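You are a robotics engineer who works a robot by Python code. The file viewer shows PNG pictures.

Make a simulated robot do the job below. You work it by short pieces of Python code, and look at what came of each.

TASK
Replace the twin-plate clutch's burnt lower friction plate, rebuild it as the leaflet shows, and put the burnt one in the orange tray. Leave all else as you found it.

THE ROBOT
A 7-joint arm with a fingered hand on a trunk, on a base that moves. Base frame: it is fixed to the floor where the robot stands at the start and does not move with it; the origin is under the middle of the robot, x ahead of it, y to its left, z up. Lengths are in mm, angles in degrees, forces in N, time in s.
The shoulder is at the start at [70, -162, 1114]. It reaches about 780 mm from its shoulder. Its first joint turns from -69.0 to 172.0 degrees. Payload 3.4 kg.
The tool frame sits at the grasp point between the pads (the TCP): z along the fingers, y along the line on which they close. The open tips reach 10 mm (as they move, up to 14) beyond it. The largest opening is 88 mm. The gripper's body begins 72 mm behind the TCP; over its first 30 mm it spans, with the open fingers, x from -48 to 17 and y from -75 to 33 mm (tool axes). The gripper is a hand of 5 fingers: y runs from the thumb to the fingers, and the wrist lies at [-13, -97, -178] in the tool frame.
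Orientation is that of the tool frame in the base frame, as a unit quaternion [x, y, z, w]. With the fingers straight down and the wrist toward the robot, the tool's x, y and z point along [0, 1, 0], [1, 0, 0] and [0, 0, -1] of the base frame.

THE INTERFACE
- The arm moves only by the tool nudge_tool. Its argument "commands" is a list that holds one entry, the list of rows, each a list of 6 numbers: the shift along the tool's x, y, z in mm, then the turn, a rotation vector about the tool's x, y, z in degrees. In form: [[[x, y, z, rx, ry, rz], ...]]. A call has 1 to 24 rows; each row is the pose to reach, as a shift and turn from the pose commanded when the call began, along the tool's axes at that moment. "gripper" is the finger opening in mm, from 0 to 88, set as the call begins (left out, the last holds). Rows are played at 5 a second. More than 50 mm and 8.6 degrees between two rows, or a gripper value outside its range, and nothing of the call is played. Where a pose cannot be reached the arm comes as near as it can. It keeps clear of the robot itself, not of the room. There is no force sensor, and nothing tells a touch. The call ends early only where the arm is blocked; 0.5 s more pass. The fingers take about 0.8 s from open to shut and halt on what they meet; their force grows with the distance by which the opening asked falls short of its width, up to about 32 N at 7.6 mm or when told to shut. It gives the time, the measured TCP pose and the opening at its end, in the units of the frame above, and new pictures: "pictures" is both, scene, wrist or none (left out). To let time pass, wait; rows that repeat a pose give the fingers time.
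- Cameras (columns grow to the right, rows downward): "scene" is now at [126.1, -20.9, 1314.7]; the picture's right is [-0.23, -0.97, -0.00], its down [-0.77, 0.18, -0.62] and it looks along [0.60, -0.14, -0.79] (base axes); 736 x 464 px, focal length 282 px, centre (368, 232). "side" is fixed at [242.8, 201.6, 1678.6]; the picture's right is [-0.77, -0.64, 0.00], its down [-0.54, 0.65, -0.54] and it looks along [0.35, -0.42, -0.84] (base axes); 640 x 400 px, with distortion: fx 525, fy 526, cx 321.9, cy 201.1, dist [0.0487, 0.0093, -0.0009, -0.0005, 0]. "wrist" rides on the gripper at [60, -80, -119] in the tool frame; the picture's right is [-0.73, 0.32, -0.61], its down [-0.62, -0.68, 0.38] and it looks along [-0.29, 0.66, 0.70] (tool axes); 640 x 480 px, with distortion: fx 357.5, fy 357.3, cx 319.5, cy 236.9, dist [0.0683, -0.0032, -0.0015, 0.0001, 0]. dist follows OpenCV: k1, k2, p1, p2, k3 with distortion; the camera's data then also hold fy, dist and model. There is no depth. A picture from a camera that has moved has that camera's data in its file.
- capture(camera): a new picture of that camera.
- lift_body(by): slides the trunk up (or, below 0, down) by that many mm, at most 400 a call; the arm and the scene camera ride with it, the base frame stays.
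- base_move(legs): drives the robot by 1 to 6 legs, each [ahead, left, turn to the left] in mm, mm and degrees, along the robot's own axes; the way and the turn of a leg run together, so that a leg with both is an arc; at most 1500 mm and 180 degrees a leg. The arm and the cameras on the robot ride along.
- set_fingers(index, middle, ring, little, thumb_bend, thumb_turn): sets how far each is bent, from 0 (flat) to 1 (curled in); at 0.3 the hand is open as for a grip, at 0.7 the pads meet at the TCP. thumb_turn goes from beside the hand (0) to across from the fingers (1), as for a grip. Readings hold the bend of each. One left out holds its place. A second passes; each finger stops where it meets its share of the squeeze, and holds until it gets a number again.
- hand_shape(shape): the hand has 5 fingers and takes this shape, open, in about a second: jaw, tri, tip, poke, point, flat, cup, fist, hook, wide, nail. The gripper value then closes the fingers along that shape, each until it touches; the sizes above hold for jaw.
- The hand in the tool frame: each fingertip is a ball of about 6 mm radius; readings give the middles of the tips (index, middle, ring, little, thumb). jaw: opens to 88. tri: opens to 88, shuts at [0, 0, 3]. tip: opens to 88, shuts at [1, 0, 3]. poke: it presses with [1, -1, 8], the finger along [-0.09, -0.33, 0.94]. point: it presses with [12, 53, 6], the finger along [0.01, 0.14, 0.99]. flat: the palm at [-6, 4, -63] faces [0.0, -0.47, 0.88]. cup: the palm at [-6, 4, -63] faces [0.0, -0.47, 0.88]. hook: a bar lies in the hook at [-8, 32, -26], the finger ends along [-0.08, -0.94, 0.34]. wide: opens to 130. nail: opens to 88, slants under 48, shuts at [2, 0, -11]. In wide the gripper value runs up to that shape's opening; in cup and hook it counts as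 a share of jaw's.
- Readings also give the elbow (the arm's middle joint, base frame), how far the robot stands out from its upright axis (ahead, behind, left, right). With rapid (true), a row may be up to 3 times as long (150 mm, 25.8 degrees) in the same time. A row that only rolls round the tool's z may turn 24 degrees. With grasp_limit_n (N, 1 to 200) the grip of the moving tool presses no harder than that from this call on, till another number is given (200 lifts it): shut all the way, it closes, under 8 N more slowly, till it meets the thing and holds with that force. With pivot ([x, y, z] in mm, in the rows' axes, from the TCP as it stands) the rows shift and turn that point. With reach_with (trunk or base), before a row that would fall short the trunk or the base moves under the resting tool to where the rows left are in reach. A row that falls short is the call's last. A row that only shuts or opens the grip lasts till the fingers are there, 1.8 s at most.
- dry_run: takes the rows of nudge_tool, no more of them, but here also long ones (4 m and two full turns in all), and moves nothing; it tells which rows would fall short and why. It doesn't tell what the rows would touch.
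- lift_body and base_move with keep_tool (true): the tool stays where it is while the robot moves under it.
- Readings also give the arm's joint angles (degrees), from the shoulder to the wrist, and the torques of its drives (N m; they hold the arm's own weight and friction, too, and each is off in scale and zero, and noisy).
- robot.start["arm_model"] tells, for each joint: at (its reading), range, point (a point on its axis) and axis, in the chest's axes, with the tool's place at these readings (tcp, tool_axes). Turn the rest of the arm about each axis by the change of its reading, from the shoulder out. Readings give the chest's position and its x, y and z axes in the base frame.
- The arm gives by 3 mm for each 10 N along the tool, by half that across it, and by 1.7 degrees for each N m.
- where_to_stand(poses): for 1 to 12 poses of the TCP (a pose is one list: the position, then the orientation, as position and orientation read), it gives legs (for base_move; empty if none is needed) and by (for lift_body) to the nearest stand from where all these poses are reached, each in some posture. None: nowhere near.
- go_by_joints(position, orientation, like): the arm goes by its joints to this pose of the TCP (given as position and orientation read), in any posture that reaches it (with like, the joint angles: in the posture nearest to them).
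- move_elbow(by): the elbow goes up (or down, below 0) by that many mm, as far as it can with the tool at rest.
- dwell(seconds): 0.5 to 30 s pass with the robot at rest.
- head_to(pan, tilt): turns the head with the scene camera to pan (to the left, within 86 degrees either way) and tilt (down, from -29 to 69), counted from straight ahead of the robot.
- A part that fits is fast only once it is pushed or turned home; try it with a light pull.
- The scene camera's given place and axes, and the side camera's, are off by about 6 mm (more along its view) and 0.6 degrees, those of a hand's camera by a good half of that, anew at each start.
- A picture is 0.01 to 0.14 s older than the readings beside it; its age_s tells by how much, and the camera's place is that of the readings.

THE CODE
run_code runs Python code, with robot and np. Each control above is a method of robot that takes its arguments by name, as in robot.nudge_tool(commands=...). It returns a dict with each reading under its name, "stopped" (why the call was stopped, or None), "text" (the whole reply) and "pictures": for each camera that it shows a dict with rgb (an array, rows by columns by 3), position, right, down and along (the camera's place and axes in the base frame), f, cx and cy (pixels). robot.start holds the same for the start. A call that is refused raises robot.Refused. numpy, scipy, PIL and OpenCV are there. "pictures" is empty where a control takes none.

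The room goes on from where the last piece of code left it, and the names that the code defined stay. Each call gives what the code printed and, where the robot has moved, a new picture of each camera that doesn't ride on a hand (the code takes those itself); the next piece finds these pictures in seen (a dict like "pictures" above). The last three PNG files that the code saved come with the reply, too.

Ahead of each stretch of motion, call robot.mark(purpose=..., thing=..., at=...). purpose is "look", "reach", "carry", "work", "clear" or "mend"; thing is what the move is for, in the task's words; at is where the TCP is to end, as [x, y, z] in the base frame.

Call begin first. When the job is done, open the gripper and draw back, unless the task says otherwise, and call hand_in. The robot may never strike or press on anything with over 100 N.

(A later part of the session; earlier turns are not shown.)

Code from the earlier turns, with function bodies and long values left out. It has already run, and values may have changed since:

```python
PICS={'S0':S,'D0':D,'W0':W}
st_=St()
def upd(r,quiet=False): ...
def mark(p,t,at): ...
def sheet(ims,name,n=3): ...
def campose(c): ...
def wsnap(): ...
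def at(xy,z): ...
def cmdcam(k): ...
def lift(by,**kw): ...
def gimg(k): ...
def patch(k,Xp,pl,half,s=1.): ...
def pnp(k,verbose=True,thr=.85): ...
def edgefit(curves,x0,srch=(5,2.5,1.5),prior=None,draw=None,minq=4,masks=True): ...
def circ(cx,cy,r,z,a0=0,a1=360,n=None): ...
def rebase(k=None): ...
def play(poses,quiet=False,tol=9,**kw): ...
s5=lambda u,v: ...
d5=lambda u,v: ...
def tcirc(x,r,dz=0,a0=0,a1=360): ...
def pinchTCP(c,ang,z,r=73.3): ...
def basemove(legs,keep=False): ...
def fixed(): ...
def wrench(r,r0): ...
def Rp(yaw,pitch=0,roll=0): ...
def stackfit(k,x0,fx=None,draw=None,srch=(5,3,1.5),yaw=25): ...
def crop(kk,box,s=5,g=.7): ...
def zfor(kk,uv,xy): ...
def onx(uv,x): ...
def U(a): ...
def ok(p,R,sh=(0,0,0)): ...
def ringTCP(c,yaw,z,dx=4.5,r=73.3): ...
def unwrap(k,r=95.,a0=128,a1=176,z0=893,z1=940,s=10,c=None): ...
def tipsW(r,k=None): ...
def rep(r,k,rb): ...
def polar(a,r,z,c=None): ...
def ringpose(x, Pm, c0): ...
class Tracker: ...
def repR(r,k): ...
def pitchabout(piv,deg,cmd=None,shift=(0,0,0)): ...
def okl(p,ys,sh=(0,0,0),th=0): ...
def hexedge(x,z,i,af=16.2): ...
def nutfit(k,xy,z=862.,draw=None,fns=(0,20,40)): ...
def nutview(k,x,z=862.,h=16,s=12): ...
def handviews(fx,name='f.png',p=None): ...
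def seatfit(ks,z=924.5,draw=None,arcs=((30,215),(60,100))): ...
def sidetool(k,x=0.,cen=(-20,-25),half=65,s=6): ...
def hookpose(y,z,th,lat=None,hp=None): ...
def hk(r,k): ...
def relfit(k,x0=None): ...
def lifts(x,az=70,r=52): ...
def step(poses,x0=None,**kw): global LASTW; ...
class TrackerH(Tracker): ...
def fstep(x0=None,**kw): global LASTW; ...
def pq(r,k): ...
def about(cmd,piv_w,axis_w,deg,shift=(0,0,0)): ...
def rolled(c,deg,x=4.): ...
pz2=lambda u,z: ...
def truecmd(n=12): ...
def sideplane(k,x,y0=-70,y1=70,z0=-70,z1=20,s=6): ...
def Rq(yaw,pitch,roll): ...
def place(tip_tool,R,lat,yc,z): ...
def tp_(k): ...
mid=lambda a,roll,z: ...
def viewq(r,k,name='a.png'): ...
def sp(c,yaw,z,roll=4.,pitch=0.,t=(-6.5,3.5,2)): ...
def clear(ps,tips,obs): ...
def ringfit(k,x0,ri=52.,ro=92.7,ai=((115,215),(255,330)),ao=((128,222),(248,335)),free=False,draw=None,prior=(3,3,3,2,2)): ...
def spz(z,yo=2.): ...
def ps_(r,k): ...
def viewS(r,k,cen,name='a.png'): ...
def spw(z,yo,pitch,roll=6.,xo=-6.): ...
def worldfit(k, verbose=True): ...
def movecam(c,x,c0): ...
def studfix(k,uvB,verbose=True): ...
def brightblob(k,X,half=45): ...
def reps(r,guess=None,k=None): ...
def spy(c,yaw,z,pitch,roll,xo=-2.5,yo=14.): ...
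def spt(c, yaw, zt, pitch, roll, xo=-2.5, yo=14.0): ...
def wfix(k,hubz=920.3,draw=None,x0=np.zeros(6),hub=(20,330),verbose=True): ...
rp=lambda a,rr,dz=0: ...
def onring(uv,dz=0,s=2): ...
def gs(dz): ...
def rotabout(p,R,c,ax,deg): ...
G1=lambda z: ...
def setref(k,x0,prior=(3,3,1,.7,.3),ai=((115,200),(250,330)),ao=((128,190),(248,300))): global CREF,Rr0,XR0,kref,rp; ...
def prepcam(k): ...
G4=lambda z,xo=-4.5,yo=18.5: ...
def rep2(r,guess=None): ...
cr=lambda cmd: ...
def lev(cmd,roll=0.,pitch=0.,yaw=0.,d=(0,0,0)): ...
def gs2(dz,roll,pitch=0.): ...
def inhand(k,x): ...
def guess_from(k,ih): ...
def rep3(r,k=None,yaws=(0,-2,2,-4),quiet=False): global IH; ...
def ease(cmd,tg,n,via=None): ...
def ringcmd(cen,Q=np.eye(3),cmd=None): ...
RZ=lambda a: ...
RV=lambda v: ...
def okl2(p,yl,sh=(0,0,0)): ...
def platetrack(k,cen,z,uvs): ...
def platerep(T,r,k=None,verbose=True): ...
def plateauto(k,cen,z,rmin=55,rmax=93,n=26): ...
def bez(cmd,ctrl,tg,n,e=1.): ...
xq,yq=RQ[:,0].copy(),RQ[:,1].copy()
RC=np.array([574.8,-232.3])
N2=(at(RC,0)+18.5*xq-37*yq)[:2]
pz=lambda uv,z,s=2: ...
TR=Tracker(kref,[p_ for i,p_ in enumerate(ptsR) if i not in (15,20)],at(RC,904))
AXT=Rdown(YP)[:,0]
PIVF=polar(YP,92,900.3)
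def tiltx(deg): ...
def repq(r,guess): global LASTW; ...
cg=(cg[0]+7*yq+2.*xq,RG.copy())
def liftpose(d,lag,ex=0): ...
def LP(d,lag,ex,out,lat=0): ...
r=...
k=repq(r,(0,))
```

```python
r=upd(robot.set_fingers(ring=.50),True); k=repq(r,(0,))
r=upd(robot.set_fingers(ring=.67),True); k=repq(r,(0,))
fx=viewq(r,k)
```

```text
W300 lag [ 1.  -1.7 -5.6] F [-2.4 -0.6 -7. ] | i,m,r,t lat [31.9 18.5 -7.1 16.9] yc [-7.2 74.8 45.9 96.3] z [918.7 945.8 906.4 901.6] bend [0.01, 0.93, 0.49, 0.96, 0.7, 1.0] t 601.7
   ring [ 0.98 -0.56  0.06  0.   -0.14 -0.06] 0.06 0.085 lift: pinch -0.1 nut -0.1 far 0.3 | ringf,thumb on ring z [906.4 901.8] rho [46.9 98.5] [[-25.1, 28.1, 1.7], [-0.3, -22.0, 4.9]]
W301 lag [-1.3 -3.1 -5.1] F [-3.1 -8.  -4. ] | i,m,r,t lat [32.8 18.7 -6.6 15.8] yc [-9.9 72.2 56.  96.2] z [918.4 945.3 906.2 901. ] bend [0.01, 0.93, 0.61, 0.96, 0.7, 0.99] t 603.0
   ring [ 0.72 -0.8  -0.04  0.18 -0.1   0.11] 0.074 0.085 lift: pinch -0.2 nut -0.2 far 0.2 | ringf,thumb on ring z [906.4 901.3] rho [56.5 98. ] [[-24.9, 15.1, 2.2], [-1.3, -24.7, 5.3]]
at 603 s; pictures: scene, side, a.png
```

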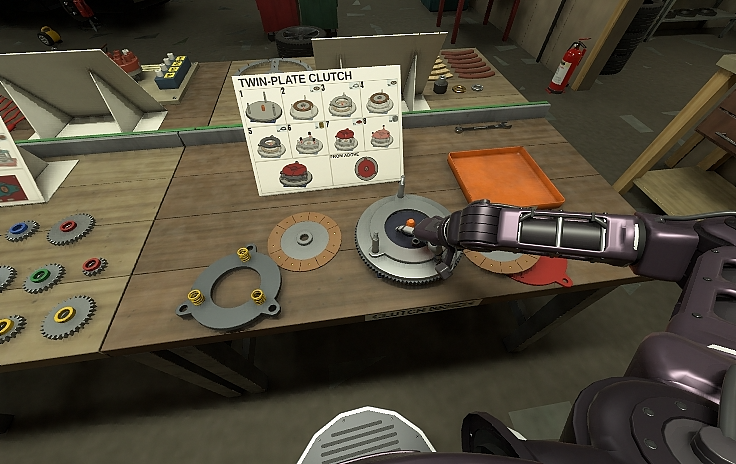

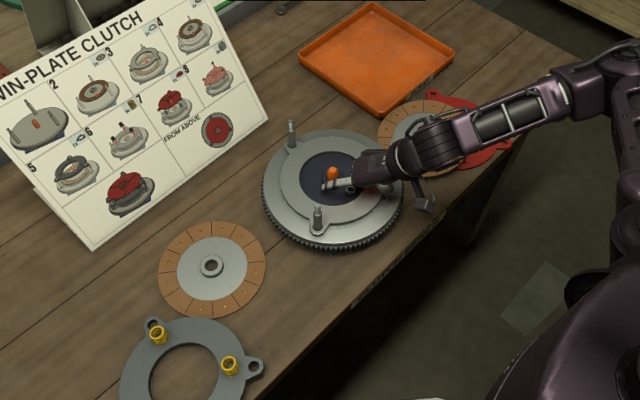

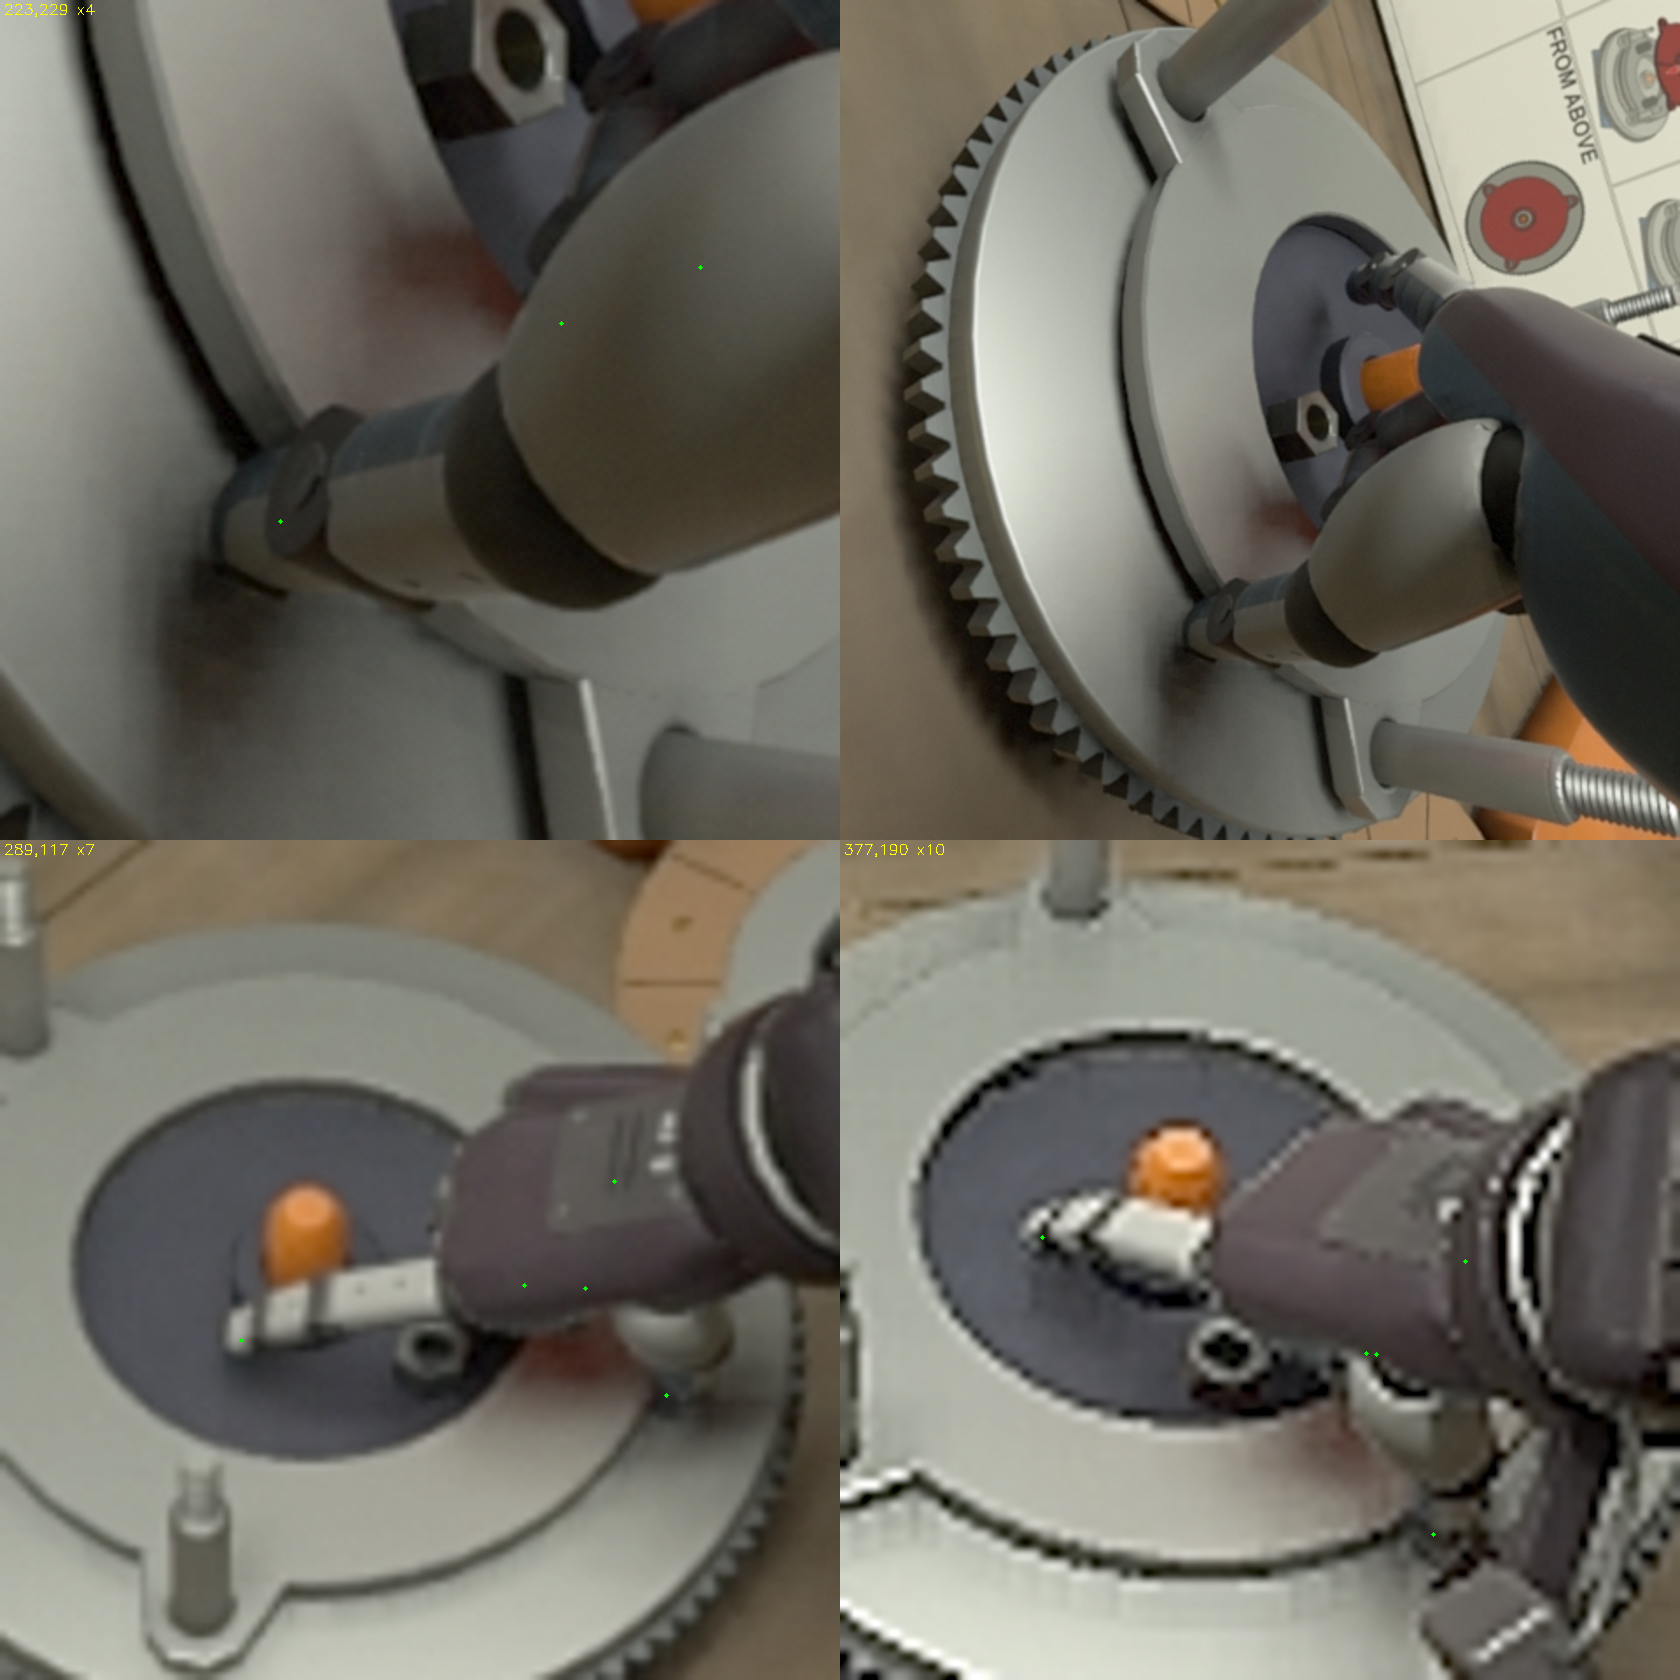

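```python
r=play([LP(0,-4.5,.4,2.,1.5)],quiet=True,tol=16)
r=upd(robot.set_fingers(thumb_bend=.86),True); k=repq(r,(0,))
fx=viewq(r,k)
```

```text
W302 lag [ 1.8 -0.6 -4.8] F [-1.4  1.5 -5.5] | i,m,r,t lat [33.4 18.5 -7.1 17.6] yc [-7.5 73.8 56.  95.4] z [916.9 945.4 906.5 901.2] bend [0.01, 0.93, 0.59, 0.96, 0.7, 0.99] t 604.6
   ring [ 1.39 -0.98  0.43 -0.73 -0.79 -0.96] 0.068 0.084 lift: pinch 0.1 nut -0.2 far 1.0 | ringf,thumb on ring z [906.3 901.7] rho [57.  98.1] [[-25.4, 17.2, 1.7], [0.8, -21.4, 5.0]]
at 605 s; pictures: scene, side, a.png
```

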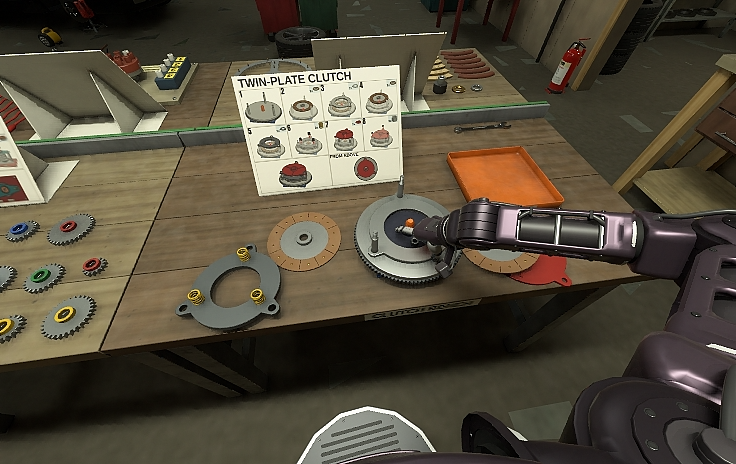

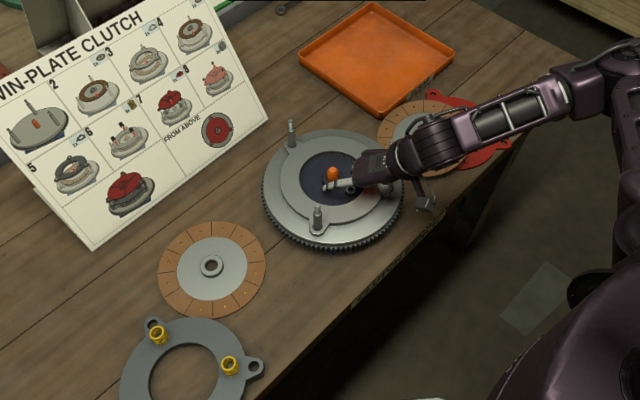

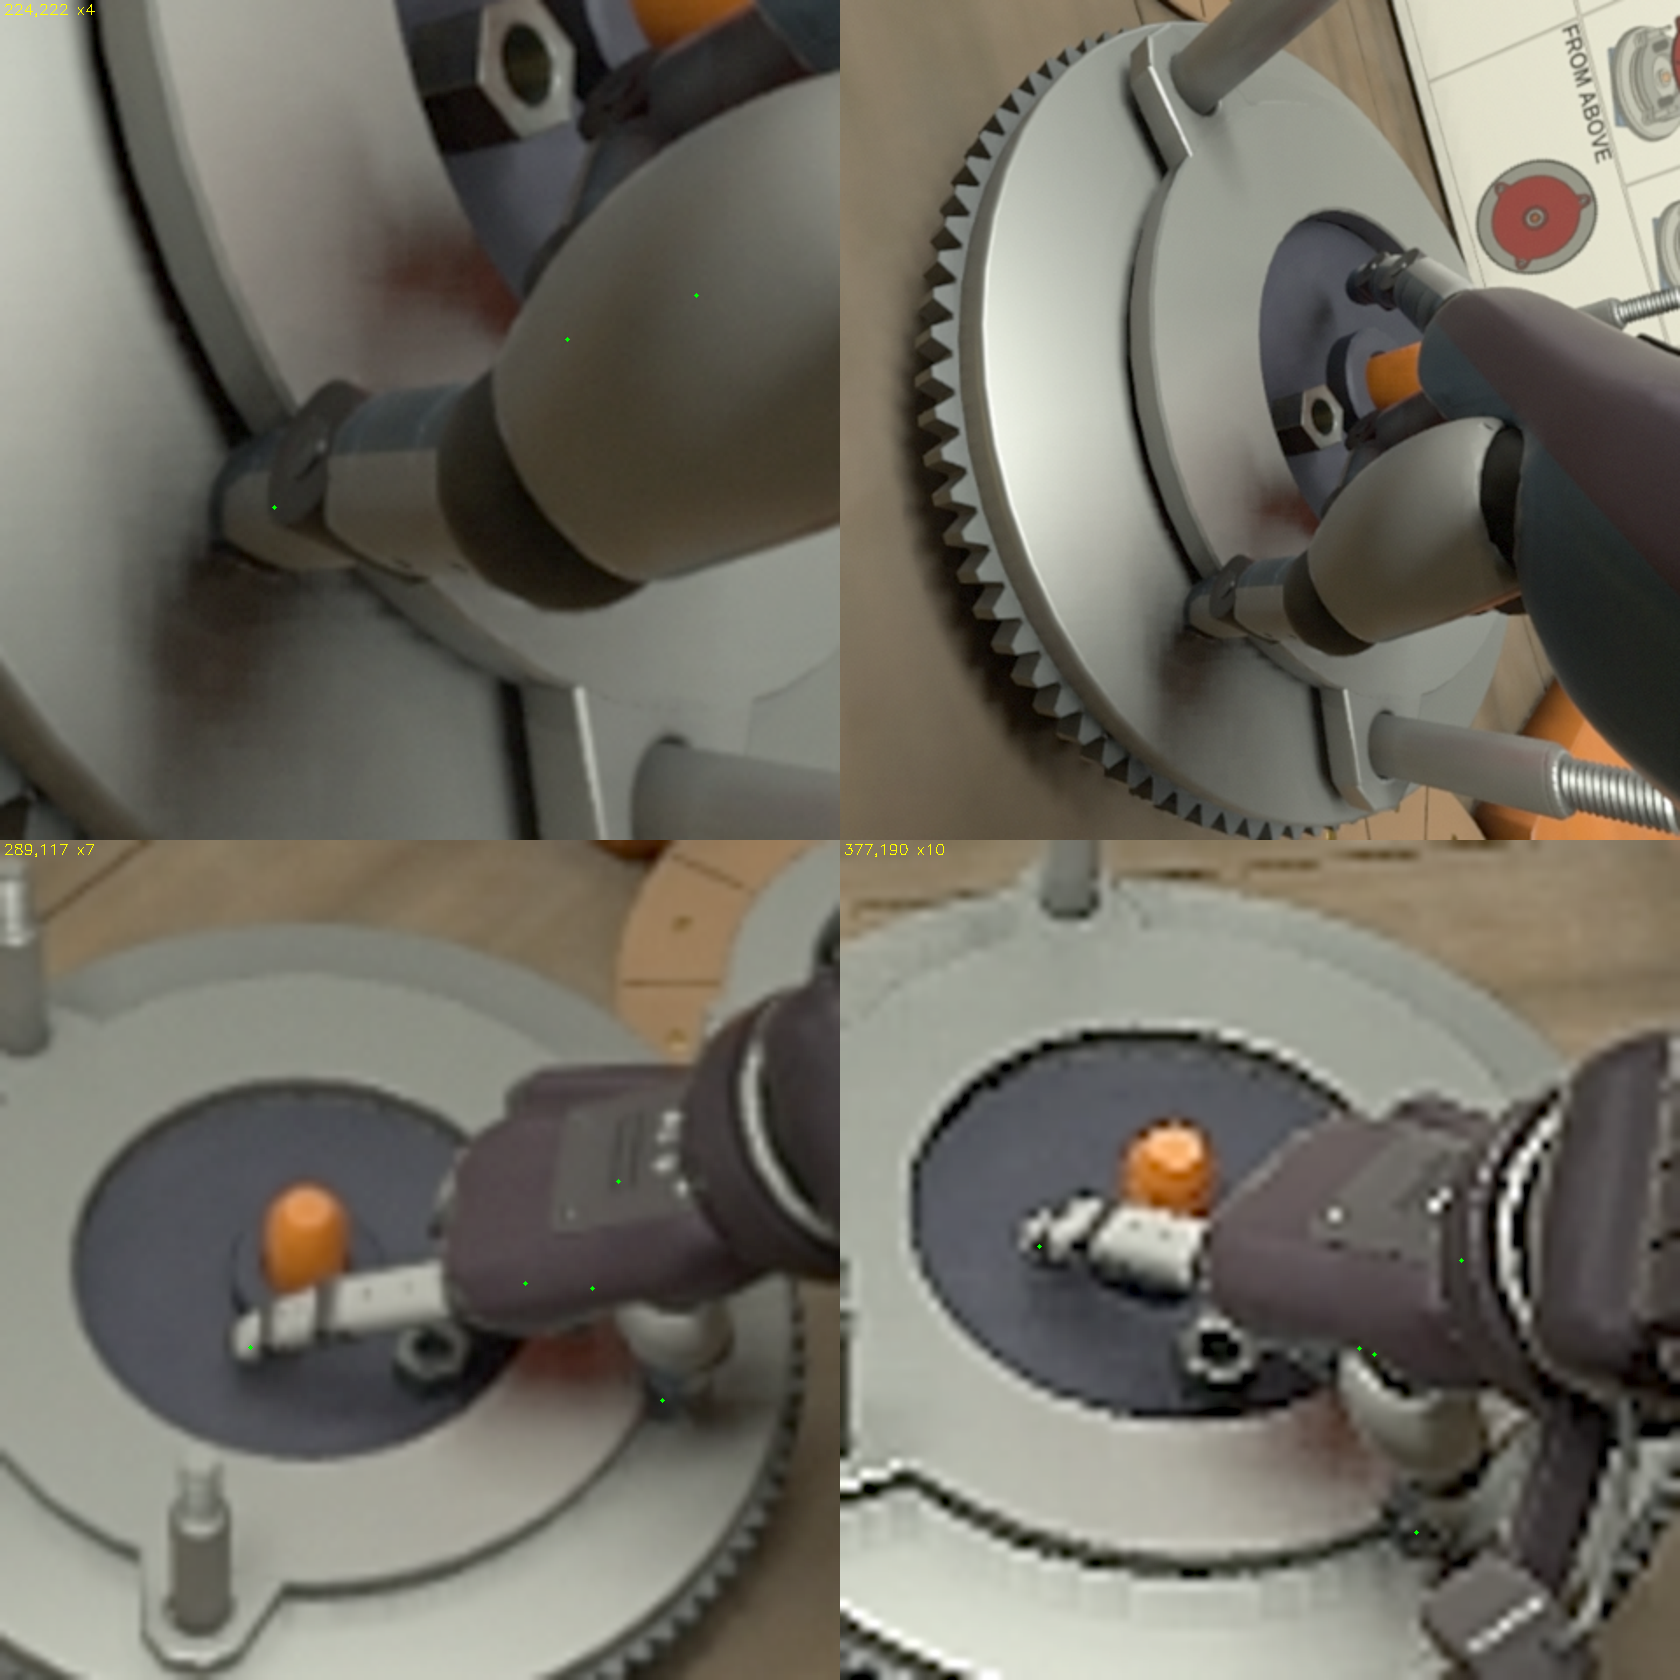

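```python
r=play([LP(0,-4.8,1.6,1.,1.5),LP(0,-5.,2.6,0.,1.5),LP(0,-5.,2.6,0.,1.5)],quiet=True,tol=16); k=repq(r,(0,))
p,R=campose(PICS[k]); print('pitch',np.degrees(np.arcsin(-R[2,1])))
for dd in (6.0,):
    c_=LP(dd,5.,3.,2,1.5); p_=c_[0]-np.array([1.5,0,3.])
    for b,t in {.15:(7.3,66,-7.5),.2:(6.5,61,-3.5),.26:(5.6,53.9,.5),.32:(5.6,47.4,2.7),.43:(4.8,36.3,4),.49:(5.6,27.5,4),'ringf':r['fingertips'][2]}.items():
        w=p_+c_[1]@np.array(t)-at(RC,0); print(b,np.round([w@xq,-w@yq,w[2]],1))
print((at([534.1,-234.],0)-at(RC,0))@np.c_[xq,-yq])
```

```text
W303 lag [ 2.8 -0.2 -4.2] F [-1.   3.6 -6.7] | i,m,r,t lat [33.4 18.7 -6.3 18. ] yc [-8.8 71.6 56.6 95.3] z [913.9 945.1 905.3 902.2] bend [0.01, 0.93, 0.6, 0.96, 0.7, 0.98] t 605.5
   ring [ 1.55 -0.88  0.09 -0.69 -0.71 -0.84] 0.054 0.078 lift: pinch -0.2 nut -0.5 far 0.6 | ringf,thumb on ring z [905.4 902.9] rho [57.7 98.2] [[-24.6, 15.7, 2.1], [1.1, -22.1, 4.4]]
pitch 6.274333683289243
0.15 [ 25.9   6.7 914.8]
0.2 [ 24.3  12.5 912.3]
0.26 [ 22.7  20.2 910.3]
0.32 [ 22.3  27.  909.7]
0.43 [ 21.2  38.1 911.1]
0.49 [ 22.   46.7 913. ]
ringf [ -7.3  56.4 923.1]
[17.61 36.73]
at 605 s; pictures: scene, side
```

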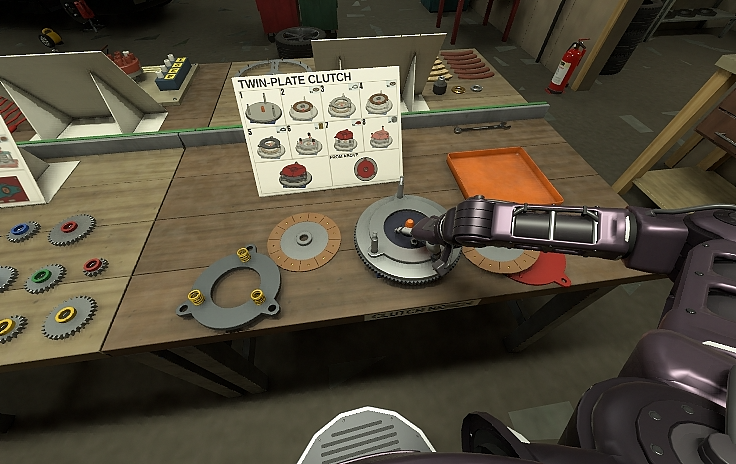

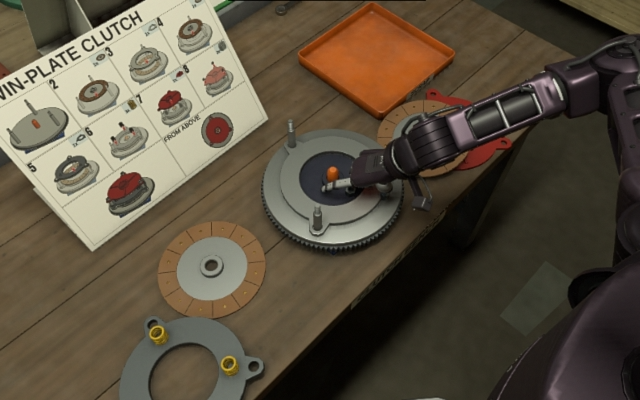

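```python
r=play([LP(0,-5.,2.6,0.,-3),LP(0,-5.,2.6,0.,-7.5),LP(0,-5.,2.6,0.,-7.5),LP(0,-5.,2.6,0.,-3.5),LP(0,-5.,2.6,0.,-3.)],quiet=True,tol=16); k=repq(r,(0,))
print(nutfit(k,N2,912.3,fns=(28,)))
```

```text
W304 lag [ 3.4 -2.3 -4.2] F [-7.3  5.  -7.2] | i,m,r,t lat [31.1 16.2 -7.9 18.8] yc [-9.3 70.9 56.7 94.9] z [913.5 945.  906.  901.5] bend [0.01, 0.93, 0.61, 0.96, 0.7, 0.97] t 606.8
   ring [ 1.29 -0.82 -0.01 -0.48 -0.46 -0.56] 0.044 0.066 lift: pinch -0.2 nut -0.4 far 0.3 | ringf,thumb on ring z [906.1 902. ] rho [57.8 97.7] [[-24.0, 15.0, 1.1], [4.4, -22.1, 4.6]]
(array([ 534.1, -234. ,   30.7]), 3.03)
at 607 s; pictures: scene, side
```

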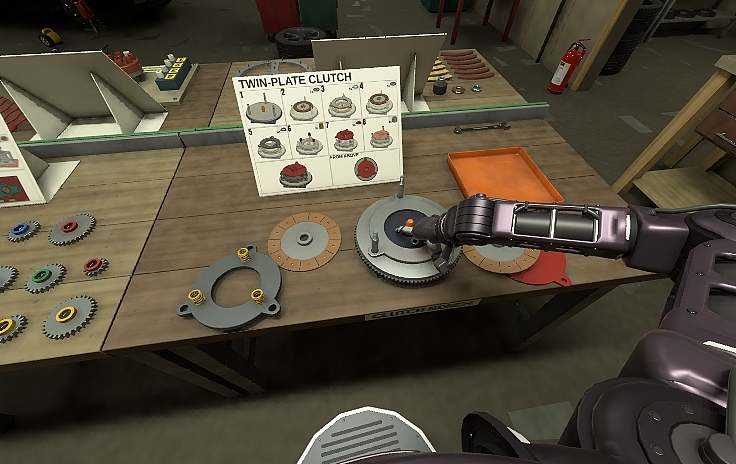

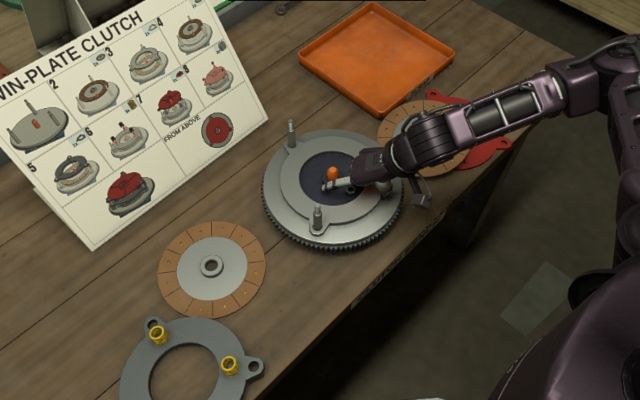

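```python
r=upd(robot.set_fingers(thumb_bend=.48),True); print(r['fingertips'][2],r['fingertips'][4])
r=play([LP(0,-4.5,2.,3.,-5.),LP(0,-4.,1.4,7.,-5.),LP(0,-3.5,1.,8.,-4.)],quiet=True,tol=18); k=repq(r,(0,))
r=upd(robot.set_fingers(thumb_bend=.86),True); k=repq(r,(0,))
```

```text
[-22.7, 12.7, 1.8] [2.6, -39.2, 2.6]
W305 lag [-2.2 -3.2 -4. ] F [-1.9 -7.6 -2.4] | i,m,r,t lat [ 27.8  13.3 -11.1  14.6] yc [ -6.4  74.8  56.1 114.3] z [916.6 945.8 905.6 905.3] bend [0.01, 0.93, 0.57, 0.96, 0.43, 0.97] t 608.6
   ring [-1.1  -1.66  0.91  0.05  0.22 -0.22] 0.057 0.084 lift: pinch 1.1 nut 1.1 far 0.6 | ringf,thumb on ring z [904.6 904. ] rho [ 55.3 113.7] [[-24.1, 18.6, 2.4], [2.6, -39.2, 2.6]]
W306 lag [ 3.7 -0.6 -4. ] F [-2.5  3.9 -6.3] | i,m,r,t lat [ 28.6  14.2 -10.1  17.7] yc [ 0.1 81.4 54.7 95. ] z [916.8 945.8 905.8 903.6] bend [0.01, 0.93, 0.52, 0.96, 0.64, 1.0] t 609.9
   ring [ 0.29 -1.13  0.42 -0.14 -0.03 -0.47] 0.055 0.095 lift: pinch 0.5 nut 0.4 far 0.4 | ringf,thumb on ring z [905.3 903.2] rho [55.2 96.6] [[-23.8, 26.3, 1.7], [4.8, -13.4, 1.6]]
at 610 s; pictures: scene, side
```

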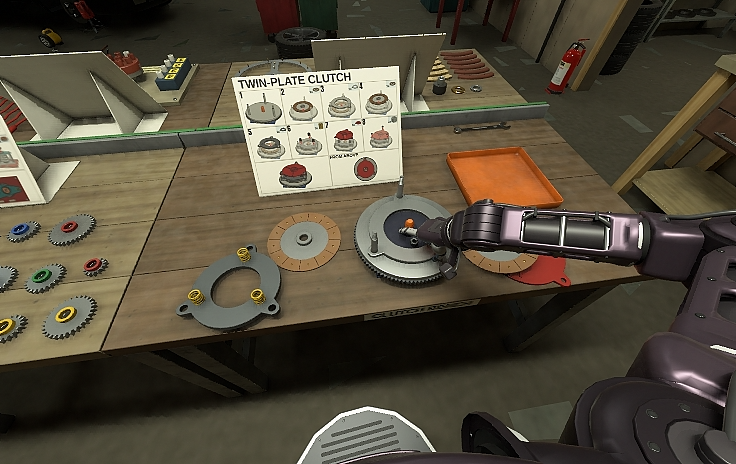

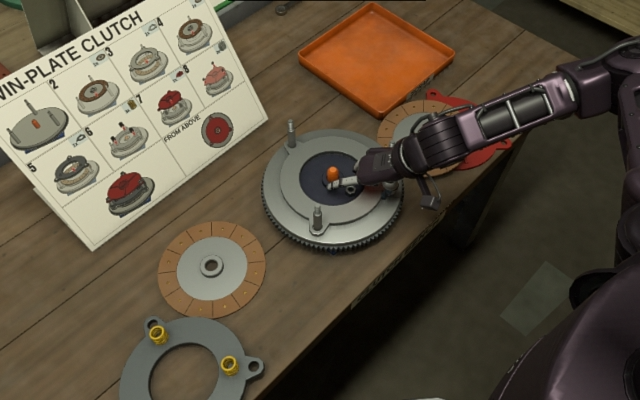

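```python
fx=viewq(r,k)
```

```text
at 610 s; pictures: a.png
```

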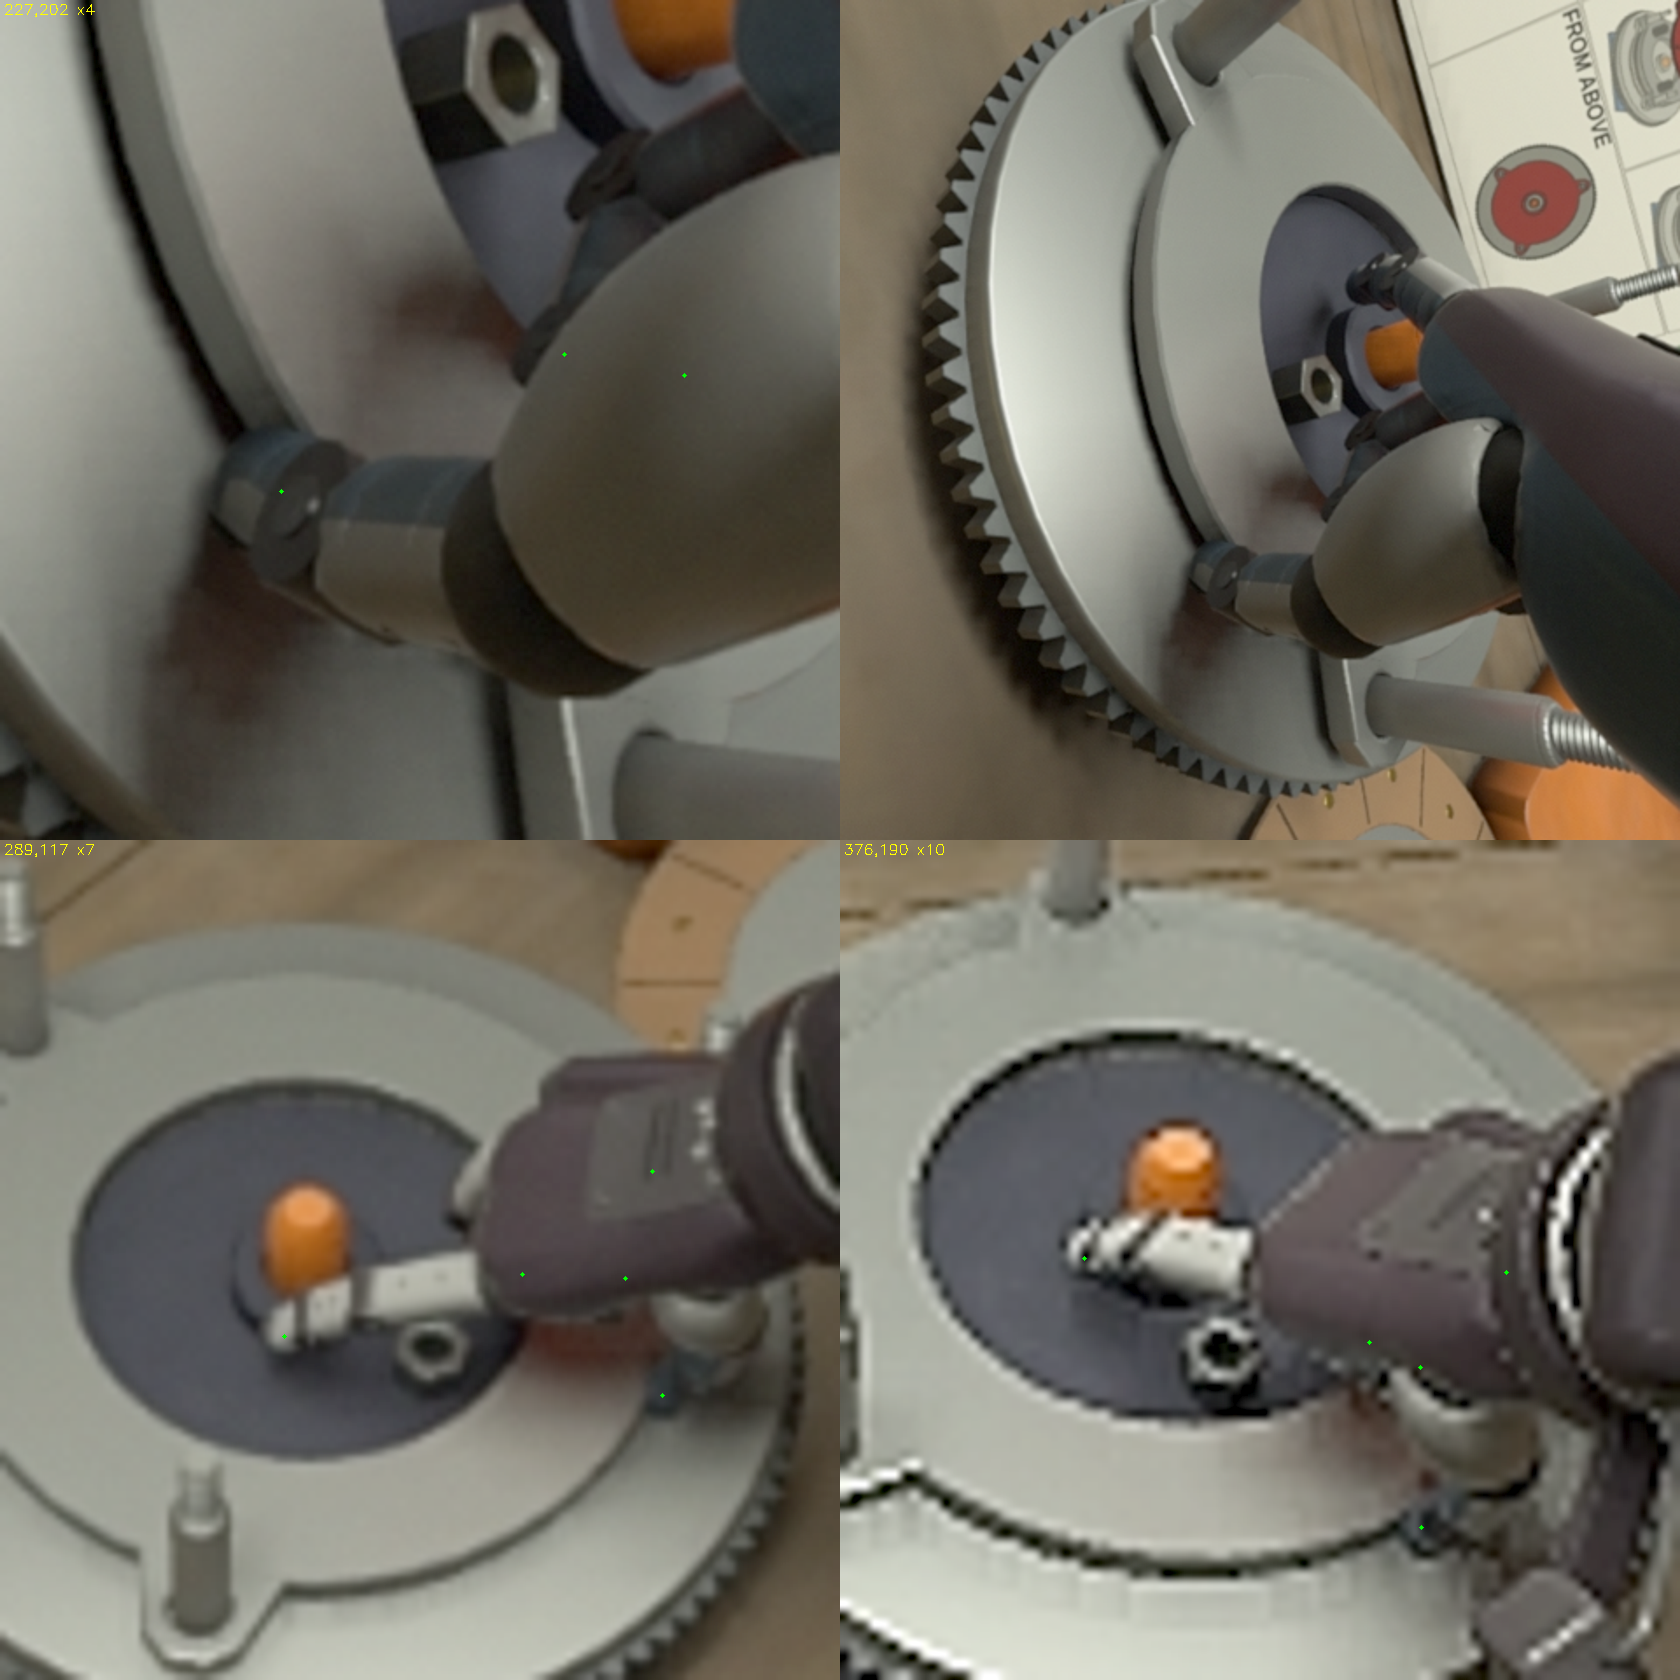

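```python
def liftpose(d,lag,ex=0):
    c_=about(cg,PIVF,AXT,d,(0,0,lag)); return about(c_,c_[0]+c_[1]@np.array([-24.6,20.,2.8]),AXT,ex)
Ln=lambda a=191,rr=60:float((ringpose(TR.x,polar(a,rr,900.3)[None],TR.c0)[0]-polar(a,rr,900.3))[2])
mark('work','intermediate ring',LP(6.1,5,1,9,-3.3)[0])
r=play([LP(0,2.5,1.,8.,-3.5),LP(1.6,5,1.,8.3,-3.3),LP(3.6,5,1.,8.8,-3.3),LP(5.3,5,1.,9.,-3.3),LP(6.2,5,1.,9.,-3.3)],quiet=True,tol=18); k=repq(r,(0,2.,4.,5.3))
if Ln()>12.5:
    mark('work','nut',st_.cmd[0])
    r=upd(robot.set_fingers(index=.45),True); k=repq(r,(0,4.,5.3)); print(r['fingertips'][0])
fx=viewq(r,k)
```

```text
W307 lag [ 2.4 -0.  -0.3] F [-0.8 -0.2 -0.5] | i,m,r,t lat [26.7 13.7 -9.7 23.2] yc [-2.3 75.  69.8 61.1] z [929.  967.8 929.4 933.5] bend [0.01, 0.93, 0.67, 0.96, 0.89, 0.95] t 612.1
   ring [-0.3  -0.79 -0.1  -0.23 -0.14  0.05] 0.058 0.106 lift: pinch -0.1 nut -0.2 far -0.1 | ringf,thumb on ring z [929.5 933.7] rho [69.8 64.9] [[-22.9, 9.8, 0.4], [8.2, 17.3, -11.8]]
at 612 s; pictures: scene, side, a.png
```

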